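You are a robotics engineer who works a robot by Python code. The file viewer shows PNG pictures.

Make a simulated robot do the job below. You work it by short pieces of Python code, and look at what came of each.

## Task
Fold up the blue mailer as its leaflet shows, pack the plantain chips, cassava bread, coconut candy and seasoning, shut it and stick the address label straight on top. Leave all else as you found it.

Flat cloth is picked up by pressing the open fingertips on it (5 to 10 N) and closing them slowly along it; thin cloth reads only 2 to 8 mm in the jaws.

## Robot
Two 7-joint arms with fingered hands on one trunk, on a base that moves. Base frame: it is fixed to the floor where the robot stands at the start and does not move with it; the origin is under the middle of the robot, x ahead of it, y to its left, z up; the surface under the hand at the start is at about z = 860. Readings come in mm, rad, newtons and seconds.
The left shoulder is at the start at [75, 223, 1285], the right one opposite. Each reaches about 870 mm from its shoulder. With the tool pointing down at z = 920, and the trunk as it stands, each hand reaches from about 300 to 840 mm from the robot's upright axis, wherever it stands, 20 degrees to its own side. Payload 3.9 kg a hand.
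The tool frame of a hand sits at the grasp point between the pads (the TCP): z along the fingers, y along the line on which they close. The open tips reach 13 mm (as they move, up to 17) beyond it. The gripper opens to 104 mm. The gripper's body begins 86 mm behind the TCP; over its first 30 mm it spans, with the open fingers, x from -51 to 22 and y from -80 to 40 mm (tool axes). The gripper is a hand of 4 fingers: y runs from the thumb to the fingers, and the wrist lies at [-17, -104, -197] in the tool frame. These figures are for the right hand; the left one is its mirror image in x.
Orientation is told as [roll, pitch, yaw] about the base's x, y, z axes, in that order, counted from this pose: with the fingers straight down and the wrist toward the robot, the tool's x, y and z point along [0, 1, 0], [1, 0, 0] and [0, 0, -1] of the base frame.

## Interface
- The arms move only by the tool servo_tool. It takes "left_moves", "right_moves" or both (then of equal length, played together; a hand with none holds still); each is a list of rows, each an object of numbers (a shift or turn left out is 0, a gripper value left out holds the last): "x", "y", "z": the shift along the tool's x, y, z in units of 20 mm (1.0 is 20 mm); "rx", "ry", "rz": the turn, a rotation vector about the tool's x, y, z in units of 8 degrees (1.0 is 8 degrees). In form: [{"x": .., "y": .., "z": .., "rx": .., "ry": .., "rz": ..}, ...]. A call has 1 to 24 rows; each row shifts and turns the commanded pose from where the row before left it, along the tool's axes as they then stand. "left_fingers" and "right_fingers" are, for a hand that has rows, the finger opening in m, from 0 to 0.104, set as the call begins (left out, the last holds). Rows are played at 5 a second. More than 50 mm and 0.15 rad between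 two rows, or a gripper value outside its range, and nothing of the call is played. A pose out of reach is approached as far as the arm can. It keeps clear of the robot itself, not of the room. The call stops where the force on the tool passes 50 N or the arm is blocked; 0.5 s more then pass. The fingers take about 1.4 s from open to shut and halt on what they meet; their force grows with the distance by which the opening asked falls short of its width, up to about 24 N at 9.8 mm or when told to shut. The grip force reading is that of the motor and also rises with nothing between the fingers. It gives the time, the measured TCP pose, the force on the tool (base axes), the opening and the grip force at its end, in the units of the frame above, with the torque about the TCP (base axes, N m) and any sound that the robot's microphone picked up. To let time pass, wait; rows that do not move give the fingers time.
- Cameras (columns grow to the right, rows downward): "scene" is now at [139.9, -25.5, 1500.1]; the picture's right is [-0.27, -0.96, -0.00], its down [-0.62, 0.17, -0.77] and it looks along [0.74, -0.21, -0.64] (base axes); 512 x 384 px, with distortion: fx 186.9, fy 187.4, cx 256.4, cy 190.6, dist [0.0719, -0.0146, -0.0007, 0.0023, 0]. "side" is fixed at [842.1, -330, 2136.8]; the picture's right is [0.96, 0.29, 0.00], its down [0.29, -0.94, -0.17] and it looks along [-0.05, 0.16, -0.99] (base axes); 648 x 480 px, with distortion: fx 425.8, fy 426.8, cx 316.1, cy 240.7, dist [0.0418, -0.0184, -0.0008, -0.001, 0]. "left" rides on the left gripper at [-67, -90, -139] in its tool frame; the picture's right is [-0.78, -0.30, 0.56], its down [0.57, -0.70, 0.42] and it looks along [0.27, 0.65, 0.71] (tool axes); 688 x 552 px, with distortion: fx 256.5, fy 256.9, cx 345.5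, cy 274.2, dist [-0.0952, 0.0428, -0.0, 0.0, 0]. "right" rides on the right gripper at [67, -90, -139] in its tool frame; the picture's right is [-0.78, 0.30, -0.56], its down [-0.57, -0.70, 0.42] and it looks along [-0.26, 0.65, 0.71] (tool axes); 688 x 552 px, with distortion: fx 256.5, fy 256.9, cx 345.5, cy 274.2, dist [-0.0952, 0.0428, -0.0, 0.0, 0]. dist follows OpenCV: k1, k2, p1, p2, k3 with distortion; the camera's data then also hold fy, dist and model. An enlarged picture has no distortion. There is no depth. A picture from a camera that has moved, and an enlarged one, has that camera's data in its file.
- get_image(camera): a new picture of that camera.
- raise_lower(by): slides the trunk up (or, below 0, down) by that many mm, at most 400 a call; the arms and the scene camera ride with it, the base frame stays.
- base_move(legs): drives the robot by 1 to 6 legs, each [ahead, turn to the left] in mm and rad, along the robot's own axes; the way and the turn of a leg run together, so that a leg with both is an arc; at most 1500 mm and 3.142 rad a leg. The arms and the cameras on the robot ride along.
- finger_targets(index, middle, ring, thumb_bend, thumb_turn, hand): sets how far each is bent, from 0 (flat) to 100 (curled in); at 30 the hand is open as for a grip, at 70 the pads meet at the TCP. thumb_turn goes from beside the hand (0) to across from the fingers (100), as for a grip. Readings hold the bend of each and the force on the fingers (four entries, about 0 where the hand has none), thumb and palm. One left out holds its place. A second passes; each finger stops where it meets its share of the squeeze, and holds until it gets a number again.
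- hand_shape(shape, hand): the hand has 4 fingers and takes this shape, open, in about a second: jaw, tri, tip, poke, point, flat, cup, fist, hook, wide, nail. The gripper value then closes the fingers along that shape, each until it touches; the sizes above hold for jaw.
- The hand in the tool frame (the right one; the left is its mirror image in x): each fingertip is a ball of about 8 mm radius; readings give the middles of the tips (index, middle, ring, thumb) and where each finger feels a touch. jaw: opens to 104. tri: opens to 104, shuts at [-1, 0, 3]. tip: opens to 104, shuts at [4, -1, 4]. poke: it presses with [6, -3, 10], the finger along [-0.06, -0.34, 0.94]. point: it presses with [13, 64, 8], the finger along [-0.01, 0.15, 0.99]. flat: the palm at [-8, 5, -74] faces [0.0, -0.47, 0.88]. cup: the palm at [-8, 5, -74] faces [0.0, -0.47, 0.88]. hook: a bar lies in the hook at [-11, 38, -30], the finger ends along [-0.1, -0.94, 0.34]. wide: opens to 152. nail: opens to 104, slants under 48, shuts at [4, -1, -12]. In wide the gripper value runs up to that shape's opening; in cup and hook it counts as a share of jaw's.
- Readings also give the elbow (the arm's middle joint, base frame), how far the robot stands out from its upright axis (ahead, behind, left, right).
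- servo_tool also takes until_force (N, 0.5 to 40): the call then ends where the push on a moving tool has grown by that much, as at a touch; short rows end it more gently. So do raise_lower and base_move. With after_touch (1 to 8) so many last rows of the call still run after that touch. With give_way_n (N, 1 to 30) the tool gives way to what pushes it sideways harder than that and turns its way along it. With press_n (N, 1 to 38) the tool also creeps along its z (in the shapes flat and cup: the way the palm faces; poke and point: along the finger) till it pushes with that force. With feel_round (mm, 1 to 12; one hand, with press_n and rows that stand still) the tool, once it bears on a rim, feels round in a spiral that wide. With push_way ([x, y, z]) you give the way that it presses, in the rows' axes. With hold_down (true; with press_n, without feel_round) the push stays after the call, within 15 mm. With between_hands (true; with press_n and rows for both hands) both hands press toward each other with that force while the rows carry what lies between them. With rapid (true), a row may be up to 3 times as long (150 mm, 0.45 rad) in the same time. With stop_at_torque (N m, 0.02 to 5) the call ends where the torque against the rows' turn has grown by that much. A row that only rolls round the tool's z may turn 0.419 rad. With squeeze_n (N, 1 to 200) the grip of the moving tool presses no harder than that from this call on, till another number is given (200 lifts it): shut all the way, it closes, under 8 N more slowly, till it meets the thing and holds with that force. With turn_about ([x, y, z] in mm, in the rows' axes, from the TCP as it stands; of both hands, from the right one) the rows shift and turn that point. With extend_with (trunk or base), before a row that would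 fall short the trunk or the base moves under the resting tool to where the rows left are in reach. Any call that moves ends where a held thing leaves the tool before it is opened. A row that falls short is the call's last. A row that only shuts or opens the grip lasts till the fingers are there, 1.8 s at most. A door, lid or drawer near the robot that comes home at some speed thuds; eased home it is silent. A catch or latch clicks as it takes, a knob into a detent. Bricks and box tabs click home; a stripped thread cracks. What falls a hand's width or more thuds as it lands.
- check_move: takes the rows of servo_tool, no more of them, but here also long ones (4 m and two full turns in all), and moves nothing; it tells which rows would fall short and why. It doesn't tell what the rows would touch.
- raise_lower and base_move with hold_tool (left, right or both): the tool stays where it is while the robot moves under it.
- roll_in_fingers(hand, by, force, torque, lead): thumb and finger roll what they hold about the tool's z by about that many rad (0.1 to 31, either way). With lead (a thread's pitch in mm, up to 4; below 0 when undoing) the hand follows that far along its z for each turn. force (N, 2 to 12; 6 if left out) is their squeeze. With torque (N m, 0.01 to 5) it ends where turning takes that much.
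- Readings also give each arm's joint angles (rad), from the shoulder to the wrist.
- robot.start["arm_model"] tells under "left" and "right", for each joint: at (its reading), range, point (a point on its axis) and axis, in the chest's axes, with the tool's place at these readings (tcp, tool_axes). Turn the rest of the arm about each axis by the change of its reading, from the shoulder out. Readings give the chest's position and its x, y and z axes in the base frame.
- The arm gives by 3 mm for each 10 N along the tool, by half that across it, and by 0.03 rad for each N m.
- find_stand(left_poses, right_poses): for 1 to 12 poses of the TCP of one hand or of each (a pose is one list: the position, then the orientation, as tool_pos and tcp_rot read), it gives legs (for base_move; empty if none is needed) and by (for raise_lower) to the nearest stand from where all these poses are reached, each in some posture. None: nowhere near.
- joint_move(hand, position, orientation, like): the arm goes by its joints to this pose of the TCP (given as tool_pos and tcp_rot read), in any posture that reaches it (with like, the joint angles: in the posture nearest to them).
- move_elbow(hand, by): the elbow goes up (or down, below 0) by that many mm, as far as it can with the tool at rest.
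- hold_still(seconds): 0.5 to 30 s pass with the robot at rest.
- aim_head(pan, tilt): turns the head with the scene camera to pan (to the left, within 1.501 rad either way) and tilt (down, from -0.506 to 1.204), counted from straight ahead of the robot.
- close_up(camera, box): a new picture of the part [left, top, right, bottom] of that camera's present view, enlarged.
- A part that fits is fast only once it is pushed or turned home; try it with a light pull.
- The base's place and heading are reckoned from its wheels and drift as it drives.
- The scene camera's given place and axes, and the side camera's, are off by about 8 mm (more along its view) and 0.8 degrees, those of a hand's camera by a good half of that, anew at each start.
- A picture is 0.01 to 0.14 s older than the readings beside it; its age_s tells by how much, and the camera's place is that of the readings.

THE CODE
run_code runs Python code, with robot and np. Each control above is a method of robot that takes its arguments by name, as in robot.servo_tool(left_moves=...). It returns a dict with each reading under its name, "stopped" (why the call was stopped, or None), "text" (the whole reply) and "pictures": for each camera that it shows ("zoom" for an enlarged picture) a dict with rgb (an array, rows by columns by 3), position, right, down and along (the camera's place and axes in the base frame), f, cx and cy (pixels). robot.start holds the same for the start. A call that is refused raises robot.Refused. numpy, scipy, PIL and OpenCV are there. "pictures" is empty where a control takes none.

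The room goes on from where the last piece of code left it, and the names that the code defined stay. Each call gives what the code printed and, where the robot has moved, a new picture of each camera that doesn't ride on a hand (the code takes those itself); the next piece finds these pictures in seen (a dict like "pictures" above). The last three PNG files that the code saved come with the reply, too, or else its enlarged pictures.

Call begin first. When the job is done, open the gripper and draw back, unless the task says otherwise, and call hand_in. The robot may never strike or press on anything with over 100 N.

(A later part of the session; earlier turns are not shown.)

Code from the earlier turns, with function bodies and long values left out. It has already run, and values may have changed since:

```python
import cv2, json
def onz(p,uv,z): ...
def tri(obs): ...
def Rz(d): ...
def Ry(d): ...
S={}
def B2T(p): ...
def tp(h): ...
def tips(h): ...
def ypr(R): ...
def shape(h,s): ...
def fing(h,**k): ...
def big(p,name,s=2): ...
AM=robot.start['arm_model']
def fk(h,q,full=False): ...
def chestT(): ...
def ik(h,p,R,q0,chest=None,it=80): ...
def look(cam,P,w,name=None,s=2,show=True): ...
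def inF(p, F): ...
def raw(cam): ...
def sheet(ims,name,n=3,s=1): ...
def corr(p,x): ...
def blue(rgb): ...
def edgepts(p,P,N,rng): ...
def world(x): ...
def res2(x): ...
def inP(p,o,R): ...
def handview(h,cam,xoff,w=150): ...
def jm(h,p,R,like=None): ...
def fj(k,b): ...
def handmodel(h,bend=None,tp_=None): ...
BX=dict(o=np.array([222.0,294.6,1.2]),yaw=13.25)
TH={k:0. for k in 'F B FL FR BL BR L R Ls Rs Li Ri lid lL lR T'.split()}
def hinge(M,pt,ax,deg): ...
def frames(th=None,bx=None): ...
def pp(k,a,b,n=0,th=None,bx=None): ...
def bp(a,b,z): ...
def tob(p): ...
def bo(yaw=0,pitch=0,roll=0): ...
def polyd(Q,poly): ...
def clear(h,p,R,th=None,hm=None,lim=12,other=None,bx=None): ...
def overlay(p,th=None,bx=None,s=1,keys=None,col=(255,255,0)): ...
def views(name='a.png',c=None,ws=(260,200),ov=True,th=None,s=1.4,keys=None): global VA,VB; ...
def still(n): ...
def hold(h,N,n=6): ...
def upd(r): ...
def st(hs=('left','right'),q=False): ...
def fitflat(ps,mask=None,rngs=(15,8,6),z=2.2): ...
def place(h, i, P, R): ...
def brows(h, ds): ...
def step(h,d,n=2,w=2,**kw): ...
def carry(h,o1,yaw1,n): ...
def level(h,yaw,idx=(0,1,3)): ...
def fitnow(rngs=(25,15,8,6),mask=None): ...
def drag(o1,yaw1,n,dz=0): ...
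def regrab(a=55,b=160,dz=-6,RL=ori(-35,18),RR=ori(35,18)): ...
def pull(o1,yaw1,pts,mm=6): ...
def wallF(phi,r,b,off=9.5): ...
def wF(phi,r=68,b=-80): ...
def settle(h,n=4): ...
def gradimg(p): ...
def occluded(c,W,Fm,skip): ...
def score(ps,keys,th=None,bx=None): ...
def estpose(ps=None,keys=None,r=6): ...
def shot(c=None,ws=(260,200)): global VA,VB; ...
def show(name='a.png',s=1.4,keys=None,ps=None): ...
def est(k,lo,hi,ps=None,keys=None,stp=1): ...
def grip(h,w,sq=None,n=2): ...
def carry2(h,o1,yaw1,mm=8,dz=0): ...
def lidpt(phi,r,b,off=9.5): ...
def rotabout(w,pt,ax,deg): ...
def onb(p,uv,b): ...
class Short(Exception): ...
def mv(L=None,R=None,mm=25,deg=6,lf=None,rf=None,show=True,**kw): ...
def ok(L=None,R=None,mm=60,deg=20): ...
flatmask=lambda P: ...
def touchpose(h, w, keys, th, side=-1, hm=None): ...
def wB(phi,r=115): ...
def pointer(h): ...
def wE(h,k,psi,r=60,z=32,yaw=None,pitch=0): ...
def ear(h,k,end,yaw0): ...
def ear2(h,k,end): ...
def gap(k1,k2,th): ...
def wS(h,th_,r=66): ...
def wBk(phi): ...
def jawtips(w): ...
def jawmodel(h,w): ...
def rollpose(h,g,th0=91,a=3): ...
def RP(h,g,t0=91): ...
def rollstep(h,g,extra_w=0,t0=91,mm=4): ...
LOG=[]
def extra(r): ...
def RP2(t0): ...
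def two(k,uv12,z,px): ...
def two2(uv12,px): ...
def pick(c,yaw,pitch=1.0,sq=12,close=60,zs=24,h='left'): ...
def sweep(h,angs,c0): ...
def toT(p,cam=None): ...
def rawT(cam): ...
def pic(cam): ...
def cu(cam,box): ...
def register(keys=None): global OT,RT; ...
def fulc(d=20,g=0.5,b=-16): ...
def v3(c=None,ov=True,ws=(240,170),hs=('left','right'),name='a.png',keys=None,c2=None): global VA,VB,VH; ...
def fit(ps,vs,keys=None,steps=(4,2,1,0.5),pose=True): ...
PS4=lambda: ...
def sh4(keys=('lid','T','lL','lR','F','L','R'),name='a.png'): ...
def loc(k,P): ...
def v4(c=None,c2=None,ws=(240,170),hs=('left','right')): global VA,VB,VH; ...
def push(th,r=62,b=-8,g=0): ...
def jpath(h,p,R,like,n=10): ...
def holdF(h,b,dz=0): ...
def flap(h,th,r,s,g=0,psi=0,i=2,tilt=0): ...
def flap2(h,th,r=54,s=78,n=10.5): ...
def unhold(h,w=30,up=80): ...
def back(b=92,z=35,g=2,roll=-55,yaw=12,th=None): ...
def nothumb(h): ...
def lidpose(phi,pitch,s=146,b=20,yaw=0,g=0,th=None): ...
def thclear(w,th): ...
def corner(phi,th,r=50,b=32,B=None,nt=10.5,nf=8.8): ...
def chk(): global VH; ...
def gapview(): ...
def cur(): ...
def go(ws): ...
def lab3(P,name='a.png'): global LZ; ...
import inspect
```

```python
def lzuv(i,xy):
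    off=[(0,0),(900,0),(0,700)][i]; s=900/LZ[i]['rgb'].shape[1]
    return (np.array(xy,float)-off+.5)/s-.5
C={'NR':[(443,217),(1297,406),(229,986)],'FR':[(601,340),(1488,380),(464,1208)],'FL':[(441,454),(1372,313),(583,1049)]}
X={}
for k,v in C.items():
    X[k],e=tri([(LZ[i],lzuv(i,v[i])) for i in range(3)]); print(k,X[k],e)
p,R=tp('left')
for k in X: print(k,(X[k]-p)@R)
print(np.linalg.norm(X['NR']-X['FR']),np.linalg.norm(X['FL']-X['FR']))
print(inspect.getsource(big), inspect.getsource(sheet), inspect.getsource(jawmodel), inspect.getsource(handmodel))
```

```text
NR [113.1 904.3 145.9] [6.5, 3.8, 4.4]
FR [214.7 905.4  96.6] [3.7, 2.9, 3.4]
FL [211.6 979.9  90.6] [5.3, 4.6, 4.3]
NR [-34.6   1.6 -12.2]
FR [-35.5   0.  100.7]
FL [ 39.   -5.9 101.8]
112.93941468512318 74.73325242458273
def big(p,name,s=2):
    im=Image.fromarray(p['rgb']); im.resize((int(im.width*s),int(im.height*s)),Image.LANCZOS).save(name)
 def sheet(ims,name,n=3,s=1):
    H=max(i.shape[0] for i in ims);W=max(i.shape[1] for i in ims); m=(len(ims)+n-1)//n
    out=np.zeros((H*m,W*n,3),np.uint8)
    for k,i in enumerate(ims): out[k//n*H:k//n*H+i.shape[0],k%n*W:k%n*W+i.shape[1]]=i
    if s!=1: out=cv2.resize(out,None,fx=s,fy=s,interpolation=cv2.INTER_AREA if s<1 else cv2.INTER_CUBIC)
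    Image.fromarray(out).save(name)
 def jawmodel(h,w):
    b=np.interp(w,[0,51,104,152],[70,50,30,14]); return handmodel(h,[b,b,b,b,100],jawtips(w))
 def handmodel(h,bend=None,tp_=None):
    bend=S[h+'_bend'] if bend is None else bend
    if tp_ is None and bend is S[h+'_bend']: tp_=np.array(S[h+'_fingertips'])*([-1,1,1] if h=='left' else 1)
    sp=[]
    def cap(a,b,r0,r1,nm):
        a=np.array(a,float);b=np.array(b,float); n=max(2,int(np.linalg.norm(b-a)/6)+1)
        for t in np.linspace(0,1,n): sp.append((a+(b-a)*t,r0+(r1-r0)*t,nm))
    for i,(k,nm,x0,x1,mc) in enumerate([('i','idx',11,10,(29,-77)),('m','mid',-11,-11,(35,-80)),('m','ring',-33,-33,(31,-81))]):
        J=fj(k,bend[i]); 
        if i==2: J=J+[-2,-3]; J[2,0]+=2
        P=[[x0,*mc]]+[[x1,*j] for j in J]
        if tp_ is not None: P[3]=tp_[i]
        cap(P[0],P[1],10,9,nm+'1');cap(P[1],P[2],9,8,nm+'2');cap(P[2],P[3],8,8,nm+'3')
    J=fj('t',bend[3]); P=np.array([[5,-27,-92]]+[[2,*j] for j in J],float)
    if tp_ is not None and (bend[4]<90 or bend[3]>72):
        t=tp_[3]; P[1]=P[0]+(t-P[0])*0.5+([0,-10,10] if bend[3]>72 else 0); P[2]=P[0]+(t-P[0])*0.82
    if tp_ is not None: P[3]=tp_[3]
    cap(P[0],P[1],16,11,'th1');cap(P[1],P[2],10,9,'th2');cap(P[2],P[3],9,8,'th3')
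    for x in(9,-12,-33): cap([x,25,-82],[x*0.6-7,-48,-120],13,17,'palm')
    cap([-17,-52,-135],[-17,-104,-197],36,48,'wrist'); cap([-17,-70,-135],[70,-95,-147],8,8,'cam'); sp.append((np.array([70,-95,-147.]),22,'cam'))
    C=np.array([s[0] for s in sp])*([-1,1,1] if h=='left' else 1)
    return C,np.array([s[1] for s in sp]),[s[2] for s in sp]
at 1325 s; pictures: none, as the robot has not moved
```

```python
LC=np.array([[-35.5,0.5,-12.3],[-35.5,0,101],[39,-5.9,101.8],[39,-5.4,-11.5]])  # NR FR FL NL in tool
def labframe(LC):
    ex=(LC[1]+LC[2]-LC[0]-LC[3]); ex/=np.linalg.norm(ex)
    ey=(LC[2]+LC[3]-LC[0]-LC[1]); ey-=ex*(ey@ex); ey/=np.linalg.norm(ey)
    return (LC[1]+LC[2])/2,np.c_[ex,ey,np.cross(ex,ey)]
def labpose(tilt,a=57,b=-20,z=85,yaw=0):
    o,M=labframe(LC); Rw=Rz(BX['yaw']+yaw)@Ry(tilt); R=Rw@M.T
    return bp(a,b,z)-R@o,R
for t in (12,14,16,18,20,24):
    w=labpose(t); print(t,tob(w[0]),ypr(Rz(-BX['yaw'])@w[1]),clear('left',*w,lim=25))
print(TH)
print(ok(L=[labpose(17,z=140),labpose(17)]))
st(q=True)
```

```text
12 [-41.7 -21.9 108.4] [-21.2  77.4  20.8] F:th2 -8, lid:th2 -5, T:th2 -5
14 [-40.8 -21.9 111.8] [-18.4  75.5  17.9] F:th2 -4, lid:th2 0, T:th2 0
16 [-39.8 -21.9 115.2] [-16.3  73.6  15.6] F:th2 1, lid:th2 5, T:th2 5
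18 [-38.7 -21.9 118.6] [-14.6  71.7  13.8] F:th2 6, lid:th2 10, T:th2 10
20 [-37.5 -21.9 121.9] [-13.2  69.8  12.4] F:th1 10, lid:th2 14, T:th2 14
24 [-34.7 -21.9 128.4] [-11.1  65.9  10.1] F:th1 20, lid:th2 24, T:th2 24
{'F': 88.0, 'B': 90.89999999999999, 'FL': 86.0, 'FR': 89.0, 'BL': 88.0, 'BR': 88.0, 'L': 90, 'R': 90, 'Ls': 90, 'Rs': 90, 'Li': 90, 'Ri': 90, 'lid': 90.30000000000001, 'lL': 88, 'lR': 88, 'T': 88}
CHK every row is in reach | left fingertips at the last pose, as now bent (base frame): [[464.0, -415.0, 981.0], [470.0, -398.0, 982.0], [472.0, -378.0, 982.0], [462.0, -406.0, 969.0]]
None
L box [ -4.8 564.2 139.2] ypr [ 0.5 64.9 -0.5] F [-0.3 -0.3  0.1] w 0.0 ff [5.7, 0.9, 1.4, 0.0, 7.9, 0.1] touch [[-7.8, -0.8, 3.7], [11.3, -0.2, 2.2], [29.5, -2.6, -1.7], [0.5, -1.4, 2.4]] q [-0.54, 1.06, -0.07, 1.66, 0.98, 0.74, 0.06] elb [-384.  848.  310.]
R box [  -9.5 -260.9  149.1] ypr [35.1 17.7  0.1] F [ 0.2 -0.5 -0.3] w 110.8 ff [0.1, 0.0, 0.0, 0.0, 0.0, 0.0]  q [-0.16, 1.7, -0.49, 2.11, -0.25, 0.06, 1.54] elb [-262. -134.  455.]
at 1325 s; pictures: scene, side
```

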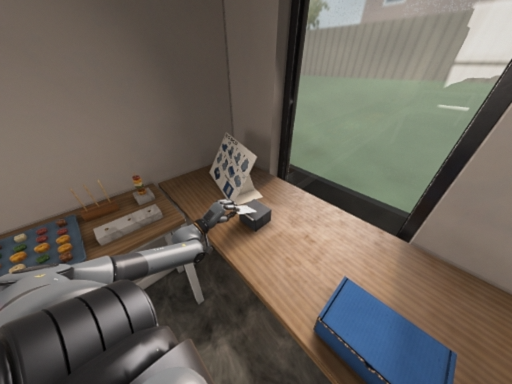

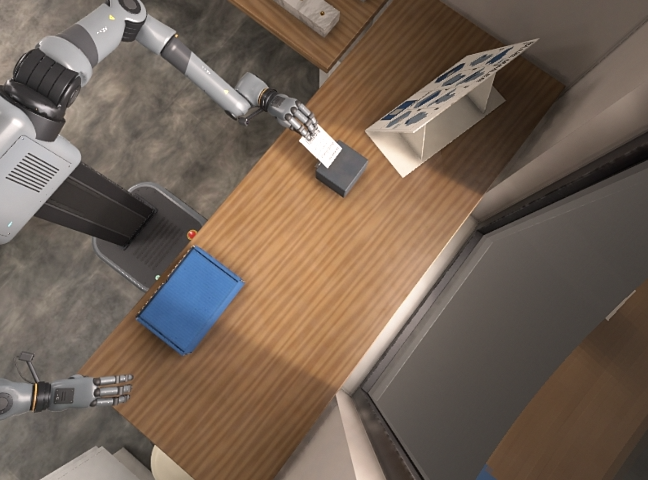

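```python
q0=np.array(S['left_joint angles'])
print(np.round(AM['left']['range'],2).tolist())
for z in (150,85):
    q,e1,e2,m=ik('left',*labpose(17,z=z),q0); print(np.round(q,2),e1,e2,m)
w=labpose(17,z=150)
p,R=tp('left')
mv(L=[(p+[0,0,45],R),(bp(-39,300,185),w[1]),w],mm=14,deg=3)
upd(robot.aim_head(pan=0,tilt=0.85))
st(q=True)
lab3(bp(0,-20,150))
```

```text
[[-1.15, 2.97], [-0.4, 2.57], [-2.57, 2.57], [0.03, 2.51], [-2.86, 2.86], [-2.01, 2.01], [-3.0, 3.0]]
[-0.3  0.2 -1.   2.1  1.1  0.8 -1.6] 2.4265320514202223e-13 1.237284413522822e-14 0.40153950457572485
[-0.2  0.2 -1.   1.9  1.1  0.9 -1.4] 1.3106576620953603e-13 7.465940307630192e-14 0.6029449667467506
L box [-37.7 -23.2 182.3] ypr [-15.4  72.5  14.7] F [-0.6  0.4 -0.2] w 0.0 ff [5.2, 0.8, 1.3, 0.0, 7.2, 0.0] touch [[-8.2, 0.4, 3.6], [10.9, -0.7, 1.8], [28.6, -2.6, -1.3], [0.2, -0.9, 2.7]] 
L box [-37.5 -22.9 182. ] ypr [-15.5  72.6  14.7] F [0.2 0.1 0.2] w 0.0 ff [5.1, 0.9, 1.2, 0.0, 7.1, 0.0] touch [[-8.5, 0.2, 3.0], [10.2, -0.8, 2.1], [29.0, -3.4, -1.2], [-0.6, -0.1, 3.0]] q [-0.28, 0.21, -0.98, 2.12, 1.18, 0.81, -1.62] elb [-354.  633.  157.]
R box [  -9.4 -261.1  149. ] ypr [35.1 17.7  0.1] F [-0.2 -0.2  0.5] w 110.8 ff [0.0, 0.0, 0.0, 0.1, 0.0, 0.0]  q [-0.16, 1.7, -0.49, 2.11, -0.25, 0.06, 1.54] elb [-262. -134.  455.]
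at 1337 s; pictures: scene, side, a.png
```

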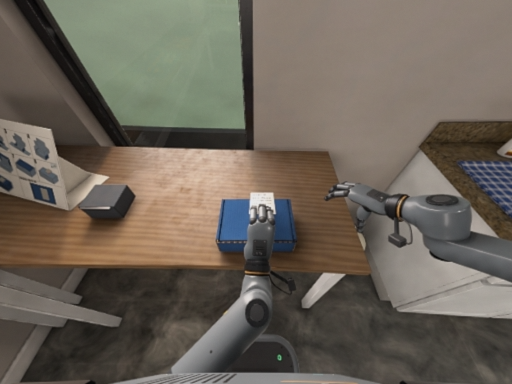

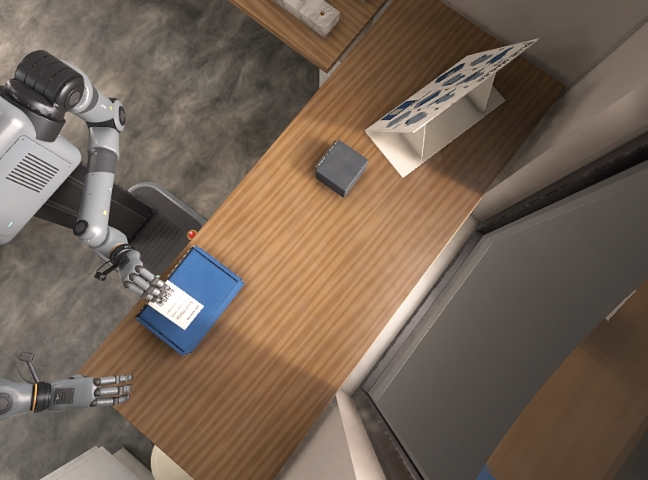

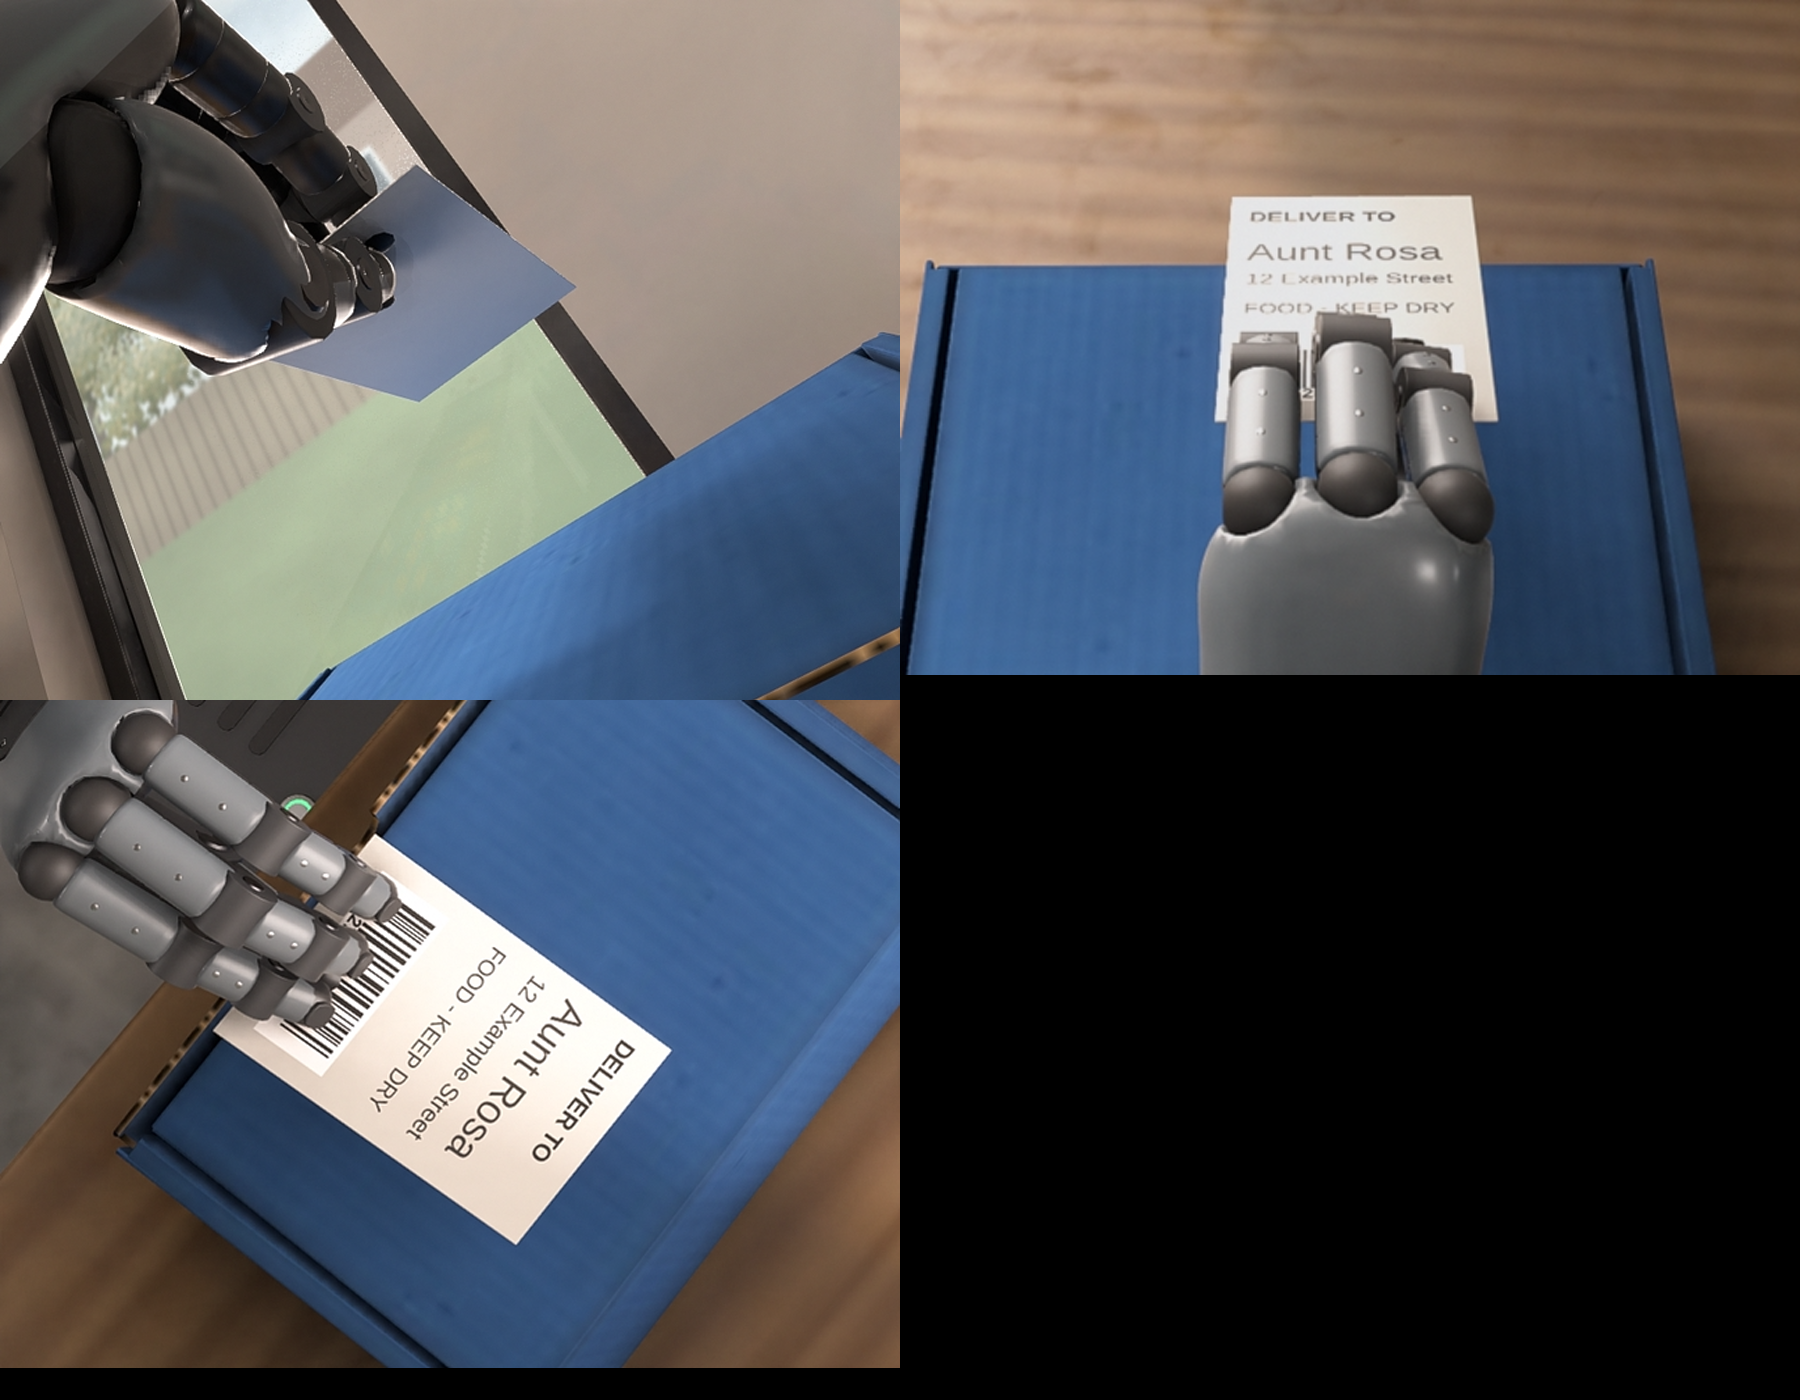

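```python
def labfit(C):
    X={}
    for k,v in C.items():
        X[k],e=tri([(LZ[i],lzuv(i,v[i])) for i in range(3) if v[i] is not None]); print(k,tob(X[k]),e)
    return X
X=labfit({'NR':[(416,165),(1498,420),(212,1027)],'FR':[(576,287),(1471,195),(517,1245)],'FL':[(419,402),(1231,196),(672,1049)],'NL':[None,(1215,421),(372,835)]})
p,R=tp('left')
for k in X: print(k,(X[k]-p)@R)
print(tips('right'), S['right_bend'], S['right_fingertips'])
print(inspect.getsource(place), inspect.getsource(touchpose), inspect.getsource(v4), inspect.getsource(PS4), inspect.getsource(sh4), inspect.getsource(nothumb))
```

```text
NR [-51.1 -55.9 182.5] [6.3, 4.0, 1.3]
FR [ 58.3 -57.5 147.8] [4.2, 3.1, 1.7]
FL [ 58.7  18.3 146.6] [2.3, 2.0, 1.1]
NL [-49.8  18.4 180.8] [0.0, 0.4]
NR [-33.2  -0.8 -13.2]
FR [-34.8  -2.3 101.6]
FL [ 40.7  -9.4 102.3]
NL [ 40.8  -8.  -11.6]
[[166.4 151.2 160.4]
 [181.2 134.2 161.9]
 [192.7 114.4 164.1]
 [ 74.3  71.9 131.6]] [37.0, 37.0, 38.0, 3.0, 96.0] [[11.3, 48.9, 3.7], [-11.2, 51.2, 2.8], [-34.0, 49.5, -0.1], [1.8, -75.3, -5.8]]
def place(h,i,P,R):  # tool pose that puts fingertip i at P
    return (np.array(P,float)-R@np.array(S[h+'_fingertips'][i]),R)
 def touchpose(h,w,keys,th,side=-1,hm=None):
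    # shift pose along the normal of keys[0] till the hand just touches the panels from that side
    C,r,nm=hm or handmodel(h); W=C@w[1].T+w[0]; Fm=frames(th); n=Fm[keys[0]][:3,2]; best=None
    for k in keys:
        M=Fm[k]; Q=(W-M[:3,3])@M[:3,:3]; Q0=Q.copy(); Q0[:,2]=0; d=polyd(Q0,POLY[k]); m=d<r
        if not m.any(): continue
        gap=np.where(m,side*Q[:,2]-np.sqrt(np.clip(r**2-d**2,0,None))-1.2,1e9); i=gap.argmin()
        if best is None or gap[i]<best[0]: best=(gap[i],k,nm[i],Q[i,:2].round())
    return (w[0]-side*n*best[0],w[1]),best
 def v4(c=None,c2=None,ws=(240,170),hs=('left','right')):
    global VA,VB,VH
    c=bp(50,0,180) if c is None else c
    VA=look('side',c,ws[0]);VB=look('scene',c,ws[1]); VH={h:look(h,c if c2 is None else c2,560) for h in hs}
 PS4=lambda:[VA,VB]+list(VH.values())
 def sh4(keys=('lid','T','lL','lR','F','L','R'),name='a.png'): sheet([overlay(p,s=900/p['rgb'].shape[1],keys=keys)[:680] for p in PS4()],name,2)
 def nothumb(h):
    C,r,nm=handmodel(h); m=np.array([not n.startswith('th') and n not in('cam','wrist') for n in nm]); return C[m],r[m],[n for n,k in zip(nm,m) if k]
at 1337 s; pictures: none, as the robot has not moved
```

```python
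LC=np.array([[-34.3,-0.8,-12.6],[-34.6,-2.3,101.6],[40.6,-9.4,102.3],[40.8,-7.9,-11.9]])
shape('right','poke')
print(S['right_bend'],S['right_fingertips'])
RR=bo(62,32)
wR=place('right',0,bp(62,-120,165),RR)
q0=np.array(S['right_joint angles'])
for P in (bp(62,-120,165),bp(50,-20,96)):
    w=place('right',0,P,RR); q,e1,e2,m=ik('right',*w,q0); print(np.round(q,2),round(e1,1),round(e2,1),round(m,2), clear('right',*w,lim=25,other=labpose(17)))
ok(R=[wR,place('right',0,bp(50,-20,96),RR)])
```

```text
[72.0, 90.0, 93.0, 100.0, 85.0] [[6.2, -4.1, 1.8], [-11.9, -2.5, -41.6], [-29.9, -5.5, -50.6], [18.3, 3.1, -33.6]]
[ 0.6  1.3 -1.   1.8 -0.3  0.4  1.4] 0.0 0.0 0.76 
[ 0.6  1.  -1.2  1.7 -0.4  0.2  1.3] 0.0 0.0 0.82 B:idx3 23, lid:idx3 3
CHK every row is in reach | right fingertips at the last pose, as now bent (base frame): [[543.0, -434.0, 957.0], [539.0, -461.0, 993.0], [547.0, -480.0, 999.0], [525.0, -434.0, 990.0]]
at 1338 s; pictures: scene, side
```

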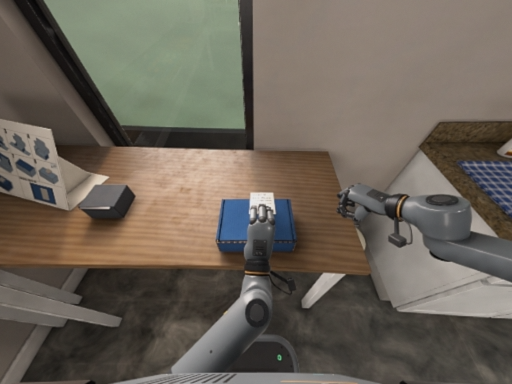

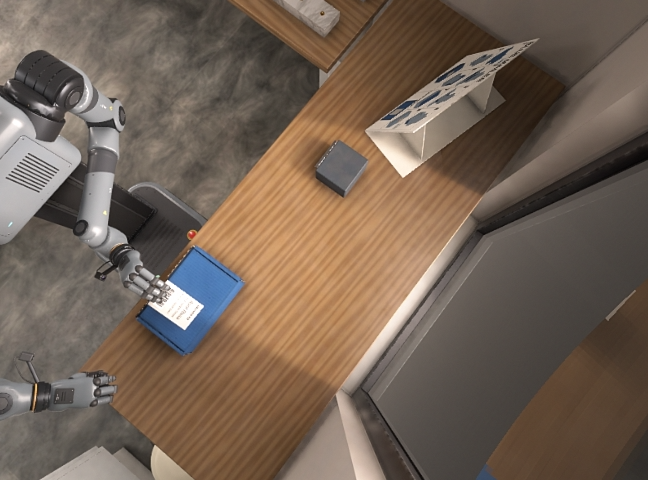

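```python
mv(R=[wR,place('right',0,bp(54,-90,104),RR)],mm=12,deg=3)
mv(R=place('right',0,bp(54,-90,88),RR),mm=1,until_force=2)
print(tob(tips('right')[0]))
r=upd(robot.hold_still(seconds=0.5)); st(['right']); print(tob(tips('right')[0]))
mv(R=place('right',0,bp(54,-90,118),RR),mm=6)
st()
def lab4(P=None,name='a.png',ws=(330,85,110,330)):
    global LZ
    P=bp(10,-20,100) if P is None else P
    LZ=[look('left',P,ws[0]),look('scene',P,ws[1]),look('side',P,ws[2]),look('right',P,ws[3])]
    sheet([cv2.resize(p['rgb'],None,fx=900/p['rgb'].shape[1],fy=900/p['rgb'].shape[1],interpolation=cv2.INTER_CUBIC)[:700] for p in LZ],name,2)
def lzuv(i,xy):
    off=[(0,0),(900,0),(0,700),(900,700)][i]; s=900/LZ[i]['rgb'].shape[1]
    return (np.array(xy,float)-off+.5)/s-.5
def labfit(C):
    X={}
    for k,v in C.items():
        X[k],e=tri([(LZ[i],lzuv(i,v[i])) for i in range(len(v)) if v[i] is not None]); print(k,tob(X[k]),e)
    return X
mv(L=labpose(17,z=97),mm=6,deg=1)
lab4()
```

```text
R box [ 61.1 -91.5 107.4] ypr [62.1 32.  -0.3] F [ 0.  -0.7 -0.5] w 0.1 ff [0.1, 0.0, 0.0, 0.0, 0.1, 0.0]  
  >> stopped in row 17 (right hand): touch
R box [ 60.6 -86.4  95.8] ypr [61.7 32.   0.4] F [-0.7 -0.6  1.7] w 0.1 ff [0.7, 0.0, 0.0, 0.0, 0.1, 0.0] touch [[6.1, -10.8, 5.7], None, None, None] 
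[ 52.2 -89.2  91.8]
R box [ 60.6 -86.7  95.6] ypr [61.7 32.   0.4] F [-0.9  0.1  0.5] w 0.1 ff [0.0, 0.0, 0.2, 0.0, 0.1, 0.1]  
[ 58.4 -77.1  93.9]
R box [ 56.5 -97.9 118.8] ypr [61.7 32.   0.4] F [0.2 0.4 0.2] w 0.1 ff [0.0, 0.0, 0.0, 0.0, 0.0, 0.0]  
L box [-37.5 -23.1 182. ] ypr [-15.5  72.6  14.8] F [ 0.  -0.1 -0.8] w 0.0 ff [5.1, 1.1, 1.1, 0.0, 7.3, 0.0] touch [[-8.1, -0.2, 3.6], [11.2, -1.3, 2.0], [28.9, -3.0, -0.4], [1.2, -0.3, 2.9]] 
R box [ 56.5 -97.9 118.8] ypr [61.7 32.   0.4] F [0.2 0.4 0.2] w 0.1 ff [0.0, 0.0, 0.0, 0.0, 0.0, 0.0]  
L box [-39.6 -22.5 130.1] ypr [-19.1  72.9  18.4] F [-0.1 -0.  -0.4] w 0.0 ff [5.1, 1.1, 1.2, 0.0, 7.4, 0.0] touch [[-7.8, -0.4, 4.2], [10.8, -1.4, 2.2], [29.3, -3.1, -1.0], [1.2, -1.4, 3.1]]
at 1351 s; pictures: scene, side, a.png
```

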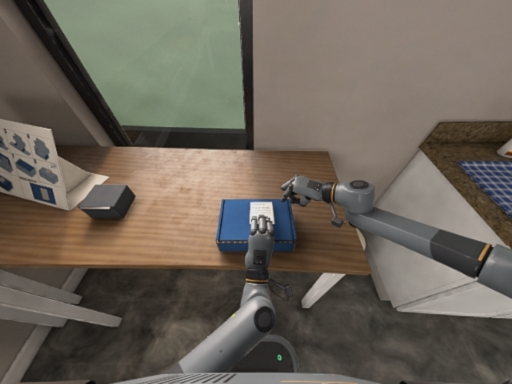

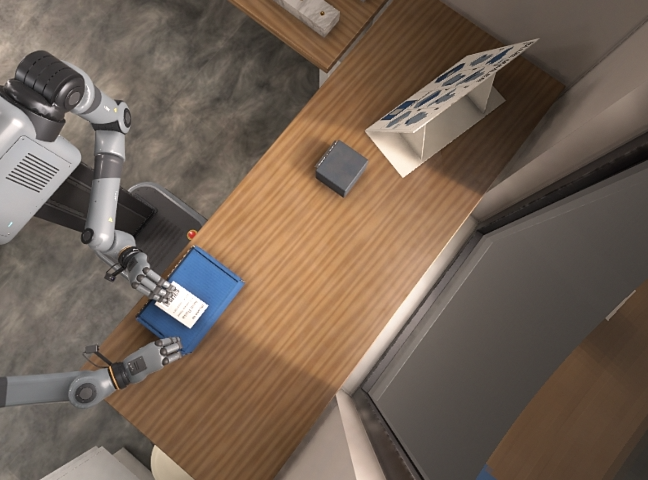

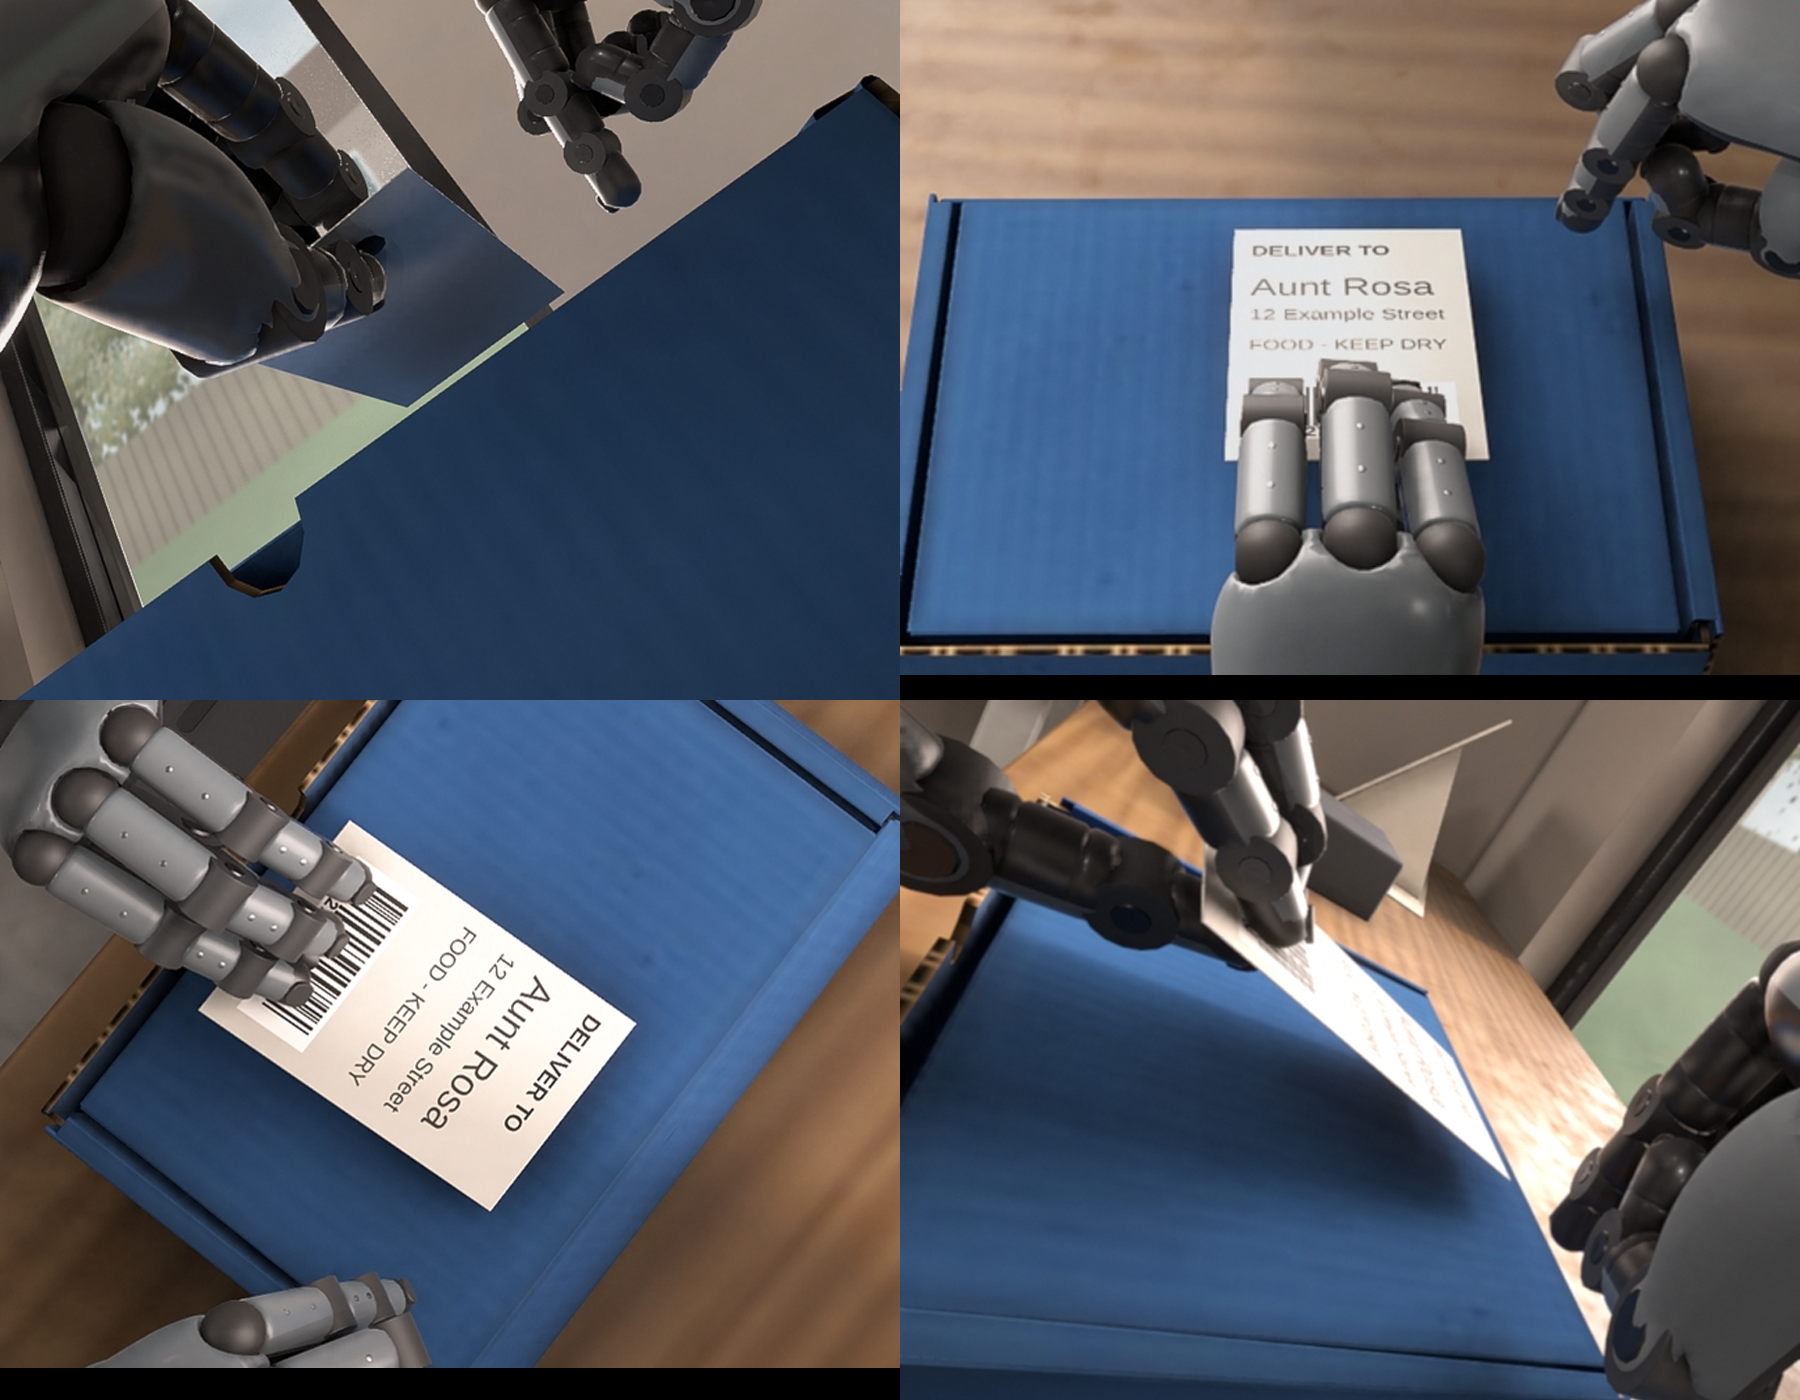

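```python
X=labfit({'NR':[(407,168),(1490,459),(199,1011),(1201,920)],'FR':[(564,292),(1461,228),(492,1212),(1511,1181)],'FL':[(408,407),(1234,229),(636,1024)],'NL':[None,(1225,460),(351,821)]})
p,R=tp('left')
for k in X: print(k,(X[k]-p)@R)
print('lid')
Y=labfit({'BL':[None,(961,200),(879,833),(1424,992)],'FR':[None,(1680,632),(80,1111)]})
for uv,z in (((961,200),85),((1624,199),85),((908,633),82.5),((1680,632),82.5)): print(tob(onz(LZ[1],[lzuv(1,uv)],z)[0]))
print(S['right_bend'],S['right_fingertips'],tob(tips('right')[0]))
print(LOG[-4][:1500])
```

```text
NR [-51.5 -56.6 131.3] [6.1, 4.2, 1.5, 5.3]
FR [ 57.4 -56.4  97.5] [3.0, 2.8, 1.4, 1.1]
FL [56.8 19.1 97. ] [1.0, 0.9, 0.7]
NL [-51.7  18.5 129. ] [0.6, 0.9]
NR [-34.1   1.1 -11.8]
FR [-34.3  -0.9 102.1]
FL [ 40.8  -8.8 101.9]
NL [ 40.4  -8.3 -11.2]
lid
BL [ 79.  115.7  85.6] [1.7, 2.6, 1.8]
FR [ -79.1 -117.7   74.7] [0.4, 0.4]
[ 79.3 114.8  85. ]
[  78.4 -116.5   85. ]
[-82.3 113.2  82.5]
[ -82.9 -115.8   82.5]
[71.0, 93.0, 95.0, 100.0, 100.0] [[7.3, -0.4, 2.7], [-10.8, -2.8, -46.0], [-30.0, -7.3, -54.0], [6.6, -3.5, -40.2]] [ 50.7 -93.2 116.3]
t: 1342.7
left_tool_pos: [459.9, -407.4, 1042.0]
left_tcp_rot: [0.256, -1.267, -0.61]
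left_wrist_force: [0.2, 0.2, -0.1]
left_wrist_torque: [0.03, -0.01, 0.0]
left_gripper_width: 0.0
left_grasp_force: 10.3
left_shape: jaw
left_bend: [70.0, 71.0, 71.0, 71.0, 100.0]
left_finger forces: [4.4, 1.2, 1.0, 0.0, 6.4, 0.1]
left_fingertips: [[-7.2, 6.1, 4.0], [11.0, 5.0, 2.4], [30.1, 2.7, -1.2], [0.3, -6.7, 1.7]]
left_touch: [[-8.2, 1.0, 4.0], [10.4, -0.7, 1.3], [29.4, -2.2, -1.1], [0.8, -0.4, 2.9]]
left_joint angles: [-0.283, 0.208, -0.979, 2.115, 1.182, 0.812, -1.616]
left_elbow: [132.6, 17.2, 1017.1]
right_tool_pos: [529.8, -505.0, 967.4]
right_tcp_rot: [-0.005, -0.558, 0.743]
right_wrist_force: [-0.2, -0.7, -0.5]
right_wrist_torque: [-0.01, -0.02, 0.0]
right_gripper_width: 0.1
right_grasp_force: 0.0
right_shape: poke
right_bend: [74.0, 93.0, 95.0, 100.0, 85.0]
right_finger forces: [0.1, 0.0, 0.0, 0.0, 0.1, 0.0]
right_fingertips: [[5.7, -8.7, -0.6], [-10.8, -2.8, -46.0], [-30.0, -7.3, -54.0], [16.4, -2.2, -35.1]]
right_joint angles: [0.492, 1.096, -1.012, 1.665, -0.417, 0.393, 1.346]
right_elbow: [73.3, -722.5, 1175.5]
right joints allow a turn about the tool's z of: [3.142, -4.887]
trunk travel left (down, up): [-748.0, 192.0]
robot x, y, heading: [47.7, -224.4, -0.343]
stands out: [596.0, 241.0, 331.0, 530.0]
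chest position: [45.6, -224.6, 1295.9]
chest axes: [[0.9411, -0.3381, -0.0001], [0.3381, 0.9411, 0.0001], [0.0001, -0.0002, 1.0]]
head pan, tilt: [0.002, 0.85]
at 1351 s; pictures: none, as the robot has not moved
```

```python
upd(robot.aim_head(pan=0.85,tilt=0.5))
p=pic('scene')
P=np.array([130,1150,110.])
z=look('scene',[250,1130,100],90)
big(z,'a.png',3)
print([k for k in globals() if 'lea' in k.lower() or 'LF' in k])
import glob,os
print(sorted(glob.glob('*.png'),key=os.path.getmtime)[-30:])
```

```text
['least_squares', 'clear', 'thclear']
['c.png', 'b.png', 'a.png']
at 1352 s; pictures: scene, side, a.png
```

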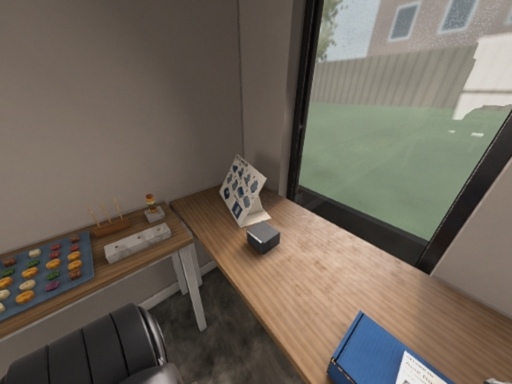

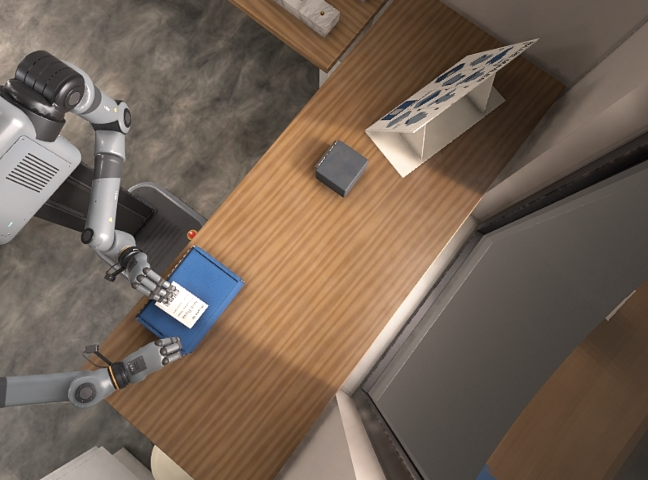

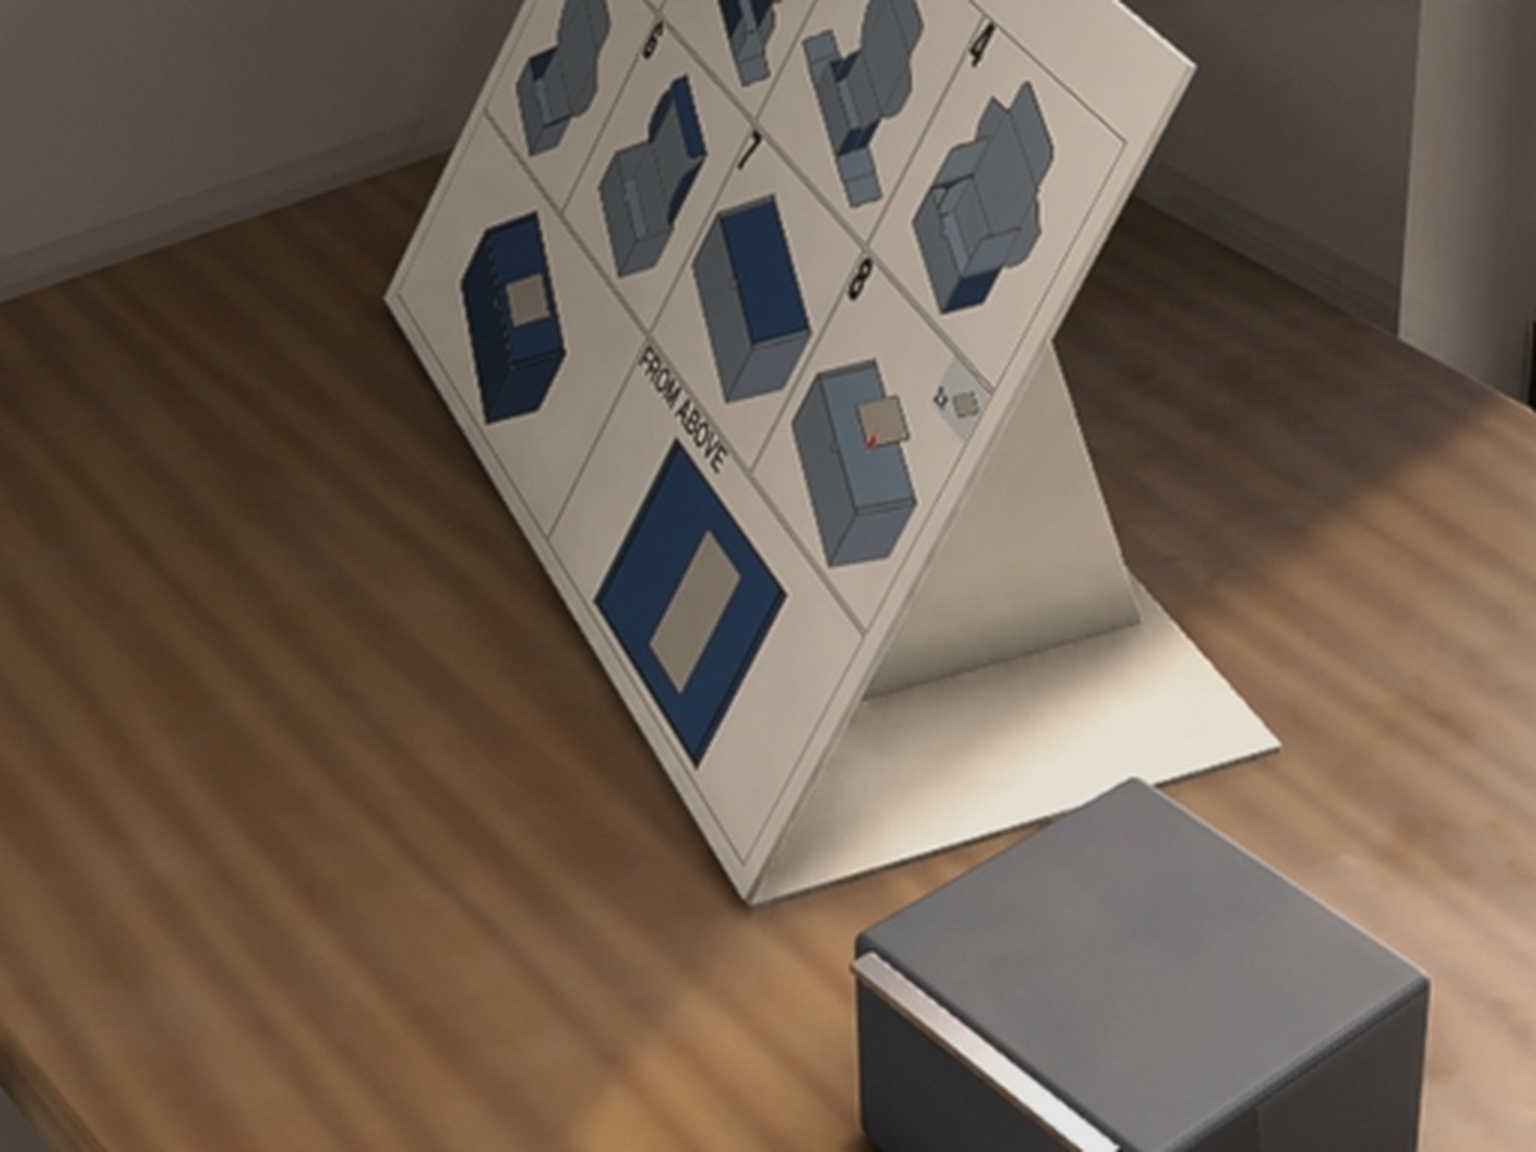

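```python
upd(robot.aim_head(pan=0,tilt=0.85))
LC=np.array([[-34.3,0.3,-12.0],[-34.3,-1.2,102.1],[40.7,-8.9,102.0],[40.6,-7.4,-11.8]])
wl=labpose(16,a=55.8,b=-20.7,z=88.5,yaw=-0.1)
print(clear('left',*wl,lim=25))
mv(L=wl,mm=3,deg=0.5)
mv(R=place('right',0,bp(50,-21,118),RR),mm=10)
print(tob(tips('right')[0]))
lab4()
```

```text
F:th2 5, lid:th2 9, T:th2 9
L box [-41.4 -23.7 119.3] ypr [-20.4  73.6  19.4] F [ 1.2 -0.3  0.7] w 0.0 ff [5.3, 1.0, 1.2, 0.0, 7.3, 0.1] touch [[-7.9, 0.0, 4.3], [10.0, -0.2, 2.8], [28.1, -2.8, -0.1], [0.6, -1.7, 3.1]] 
R box [ 55.8 -28.2 117.1] ypr [62.  31.9 -0.1] F [ 0.3 -0.1 -0.4] w 0.1 ff [0.0, 0.0, 0.0, 0.1, 0.1, 0.1]  
[ 49.9 -23.9 114.6]
at 1357 s; pictures: scene, side, a.png
```

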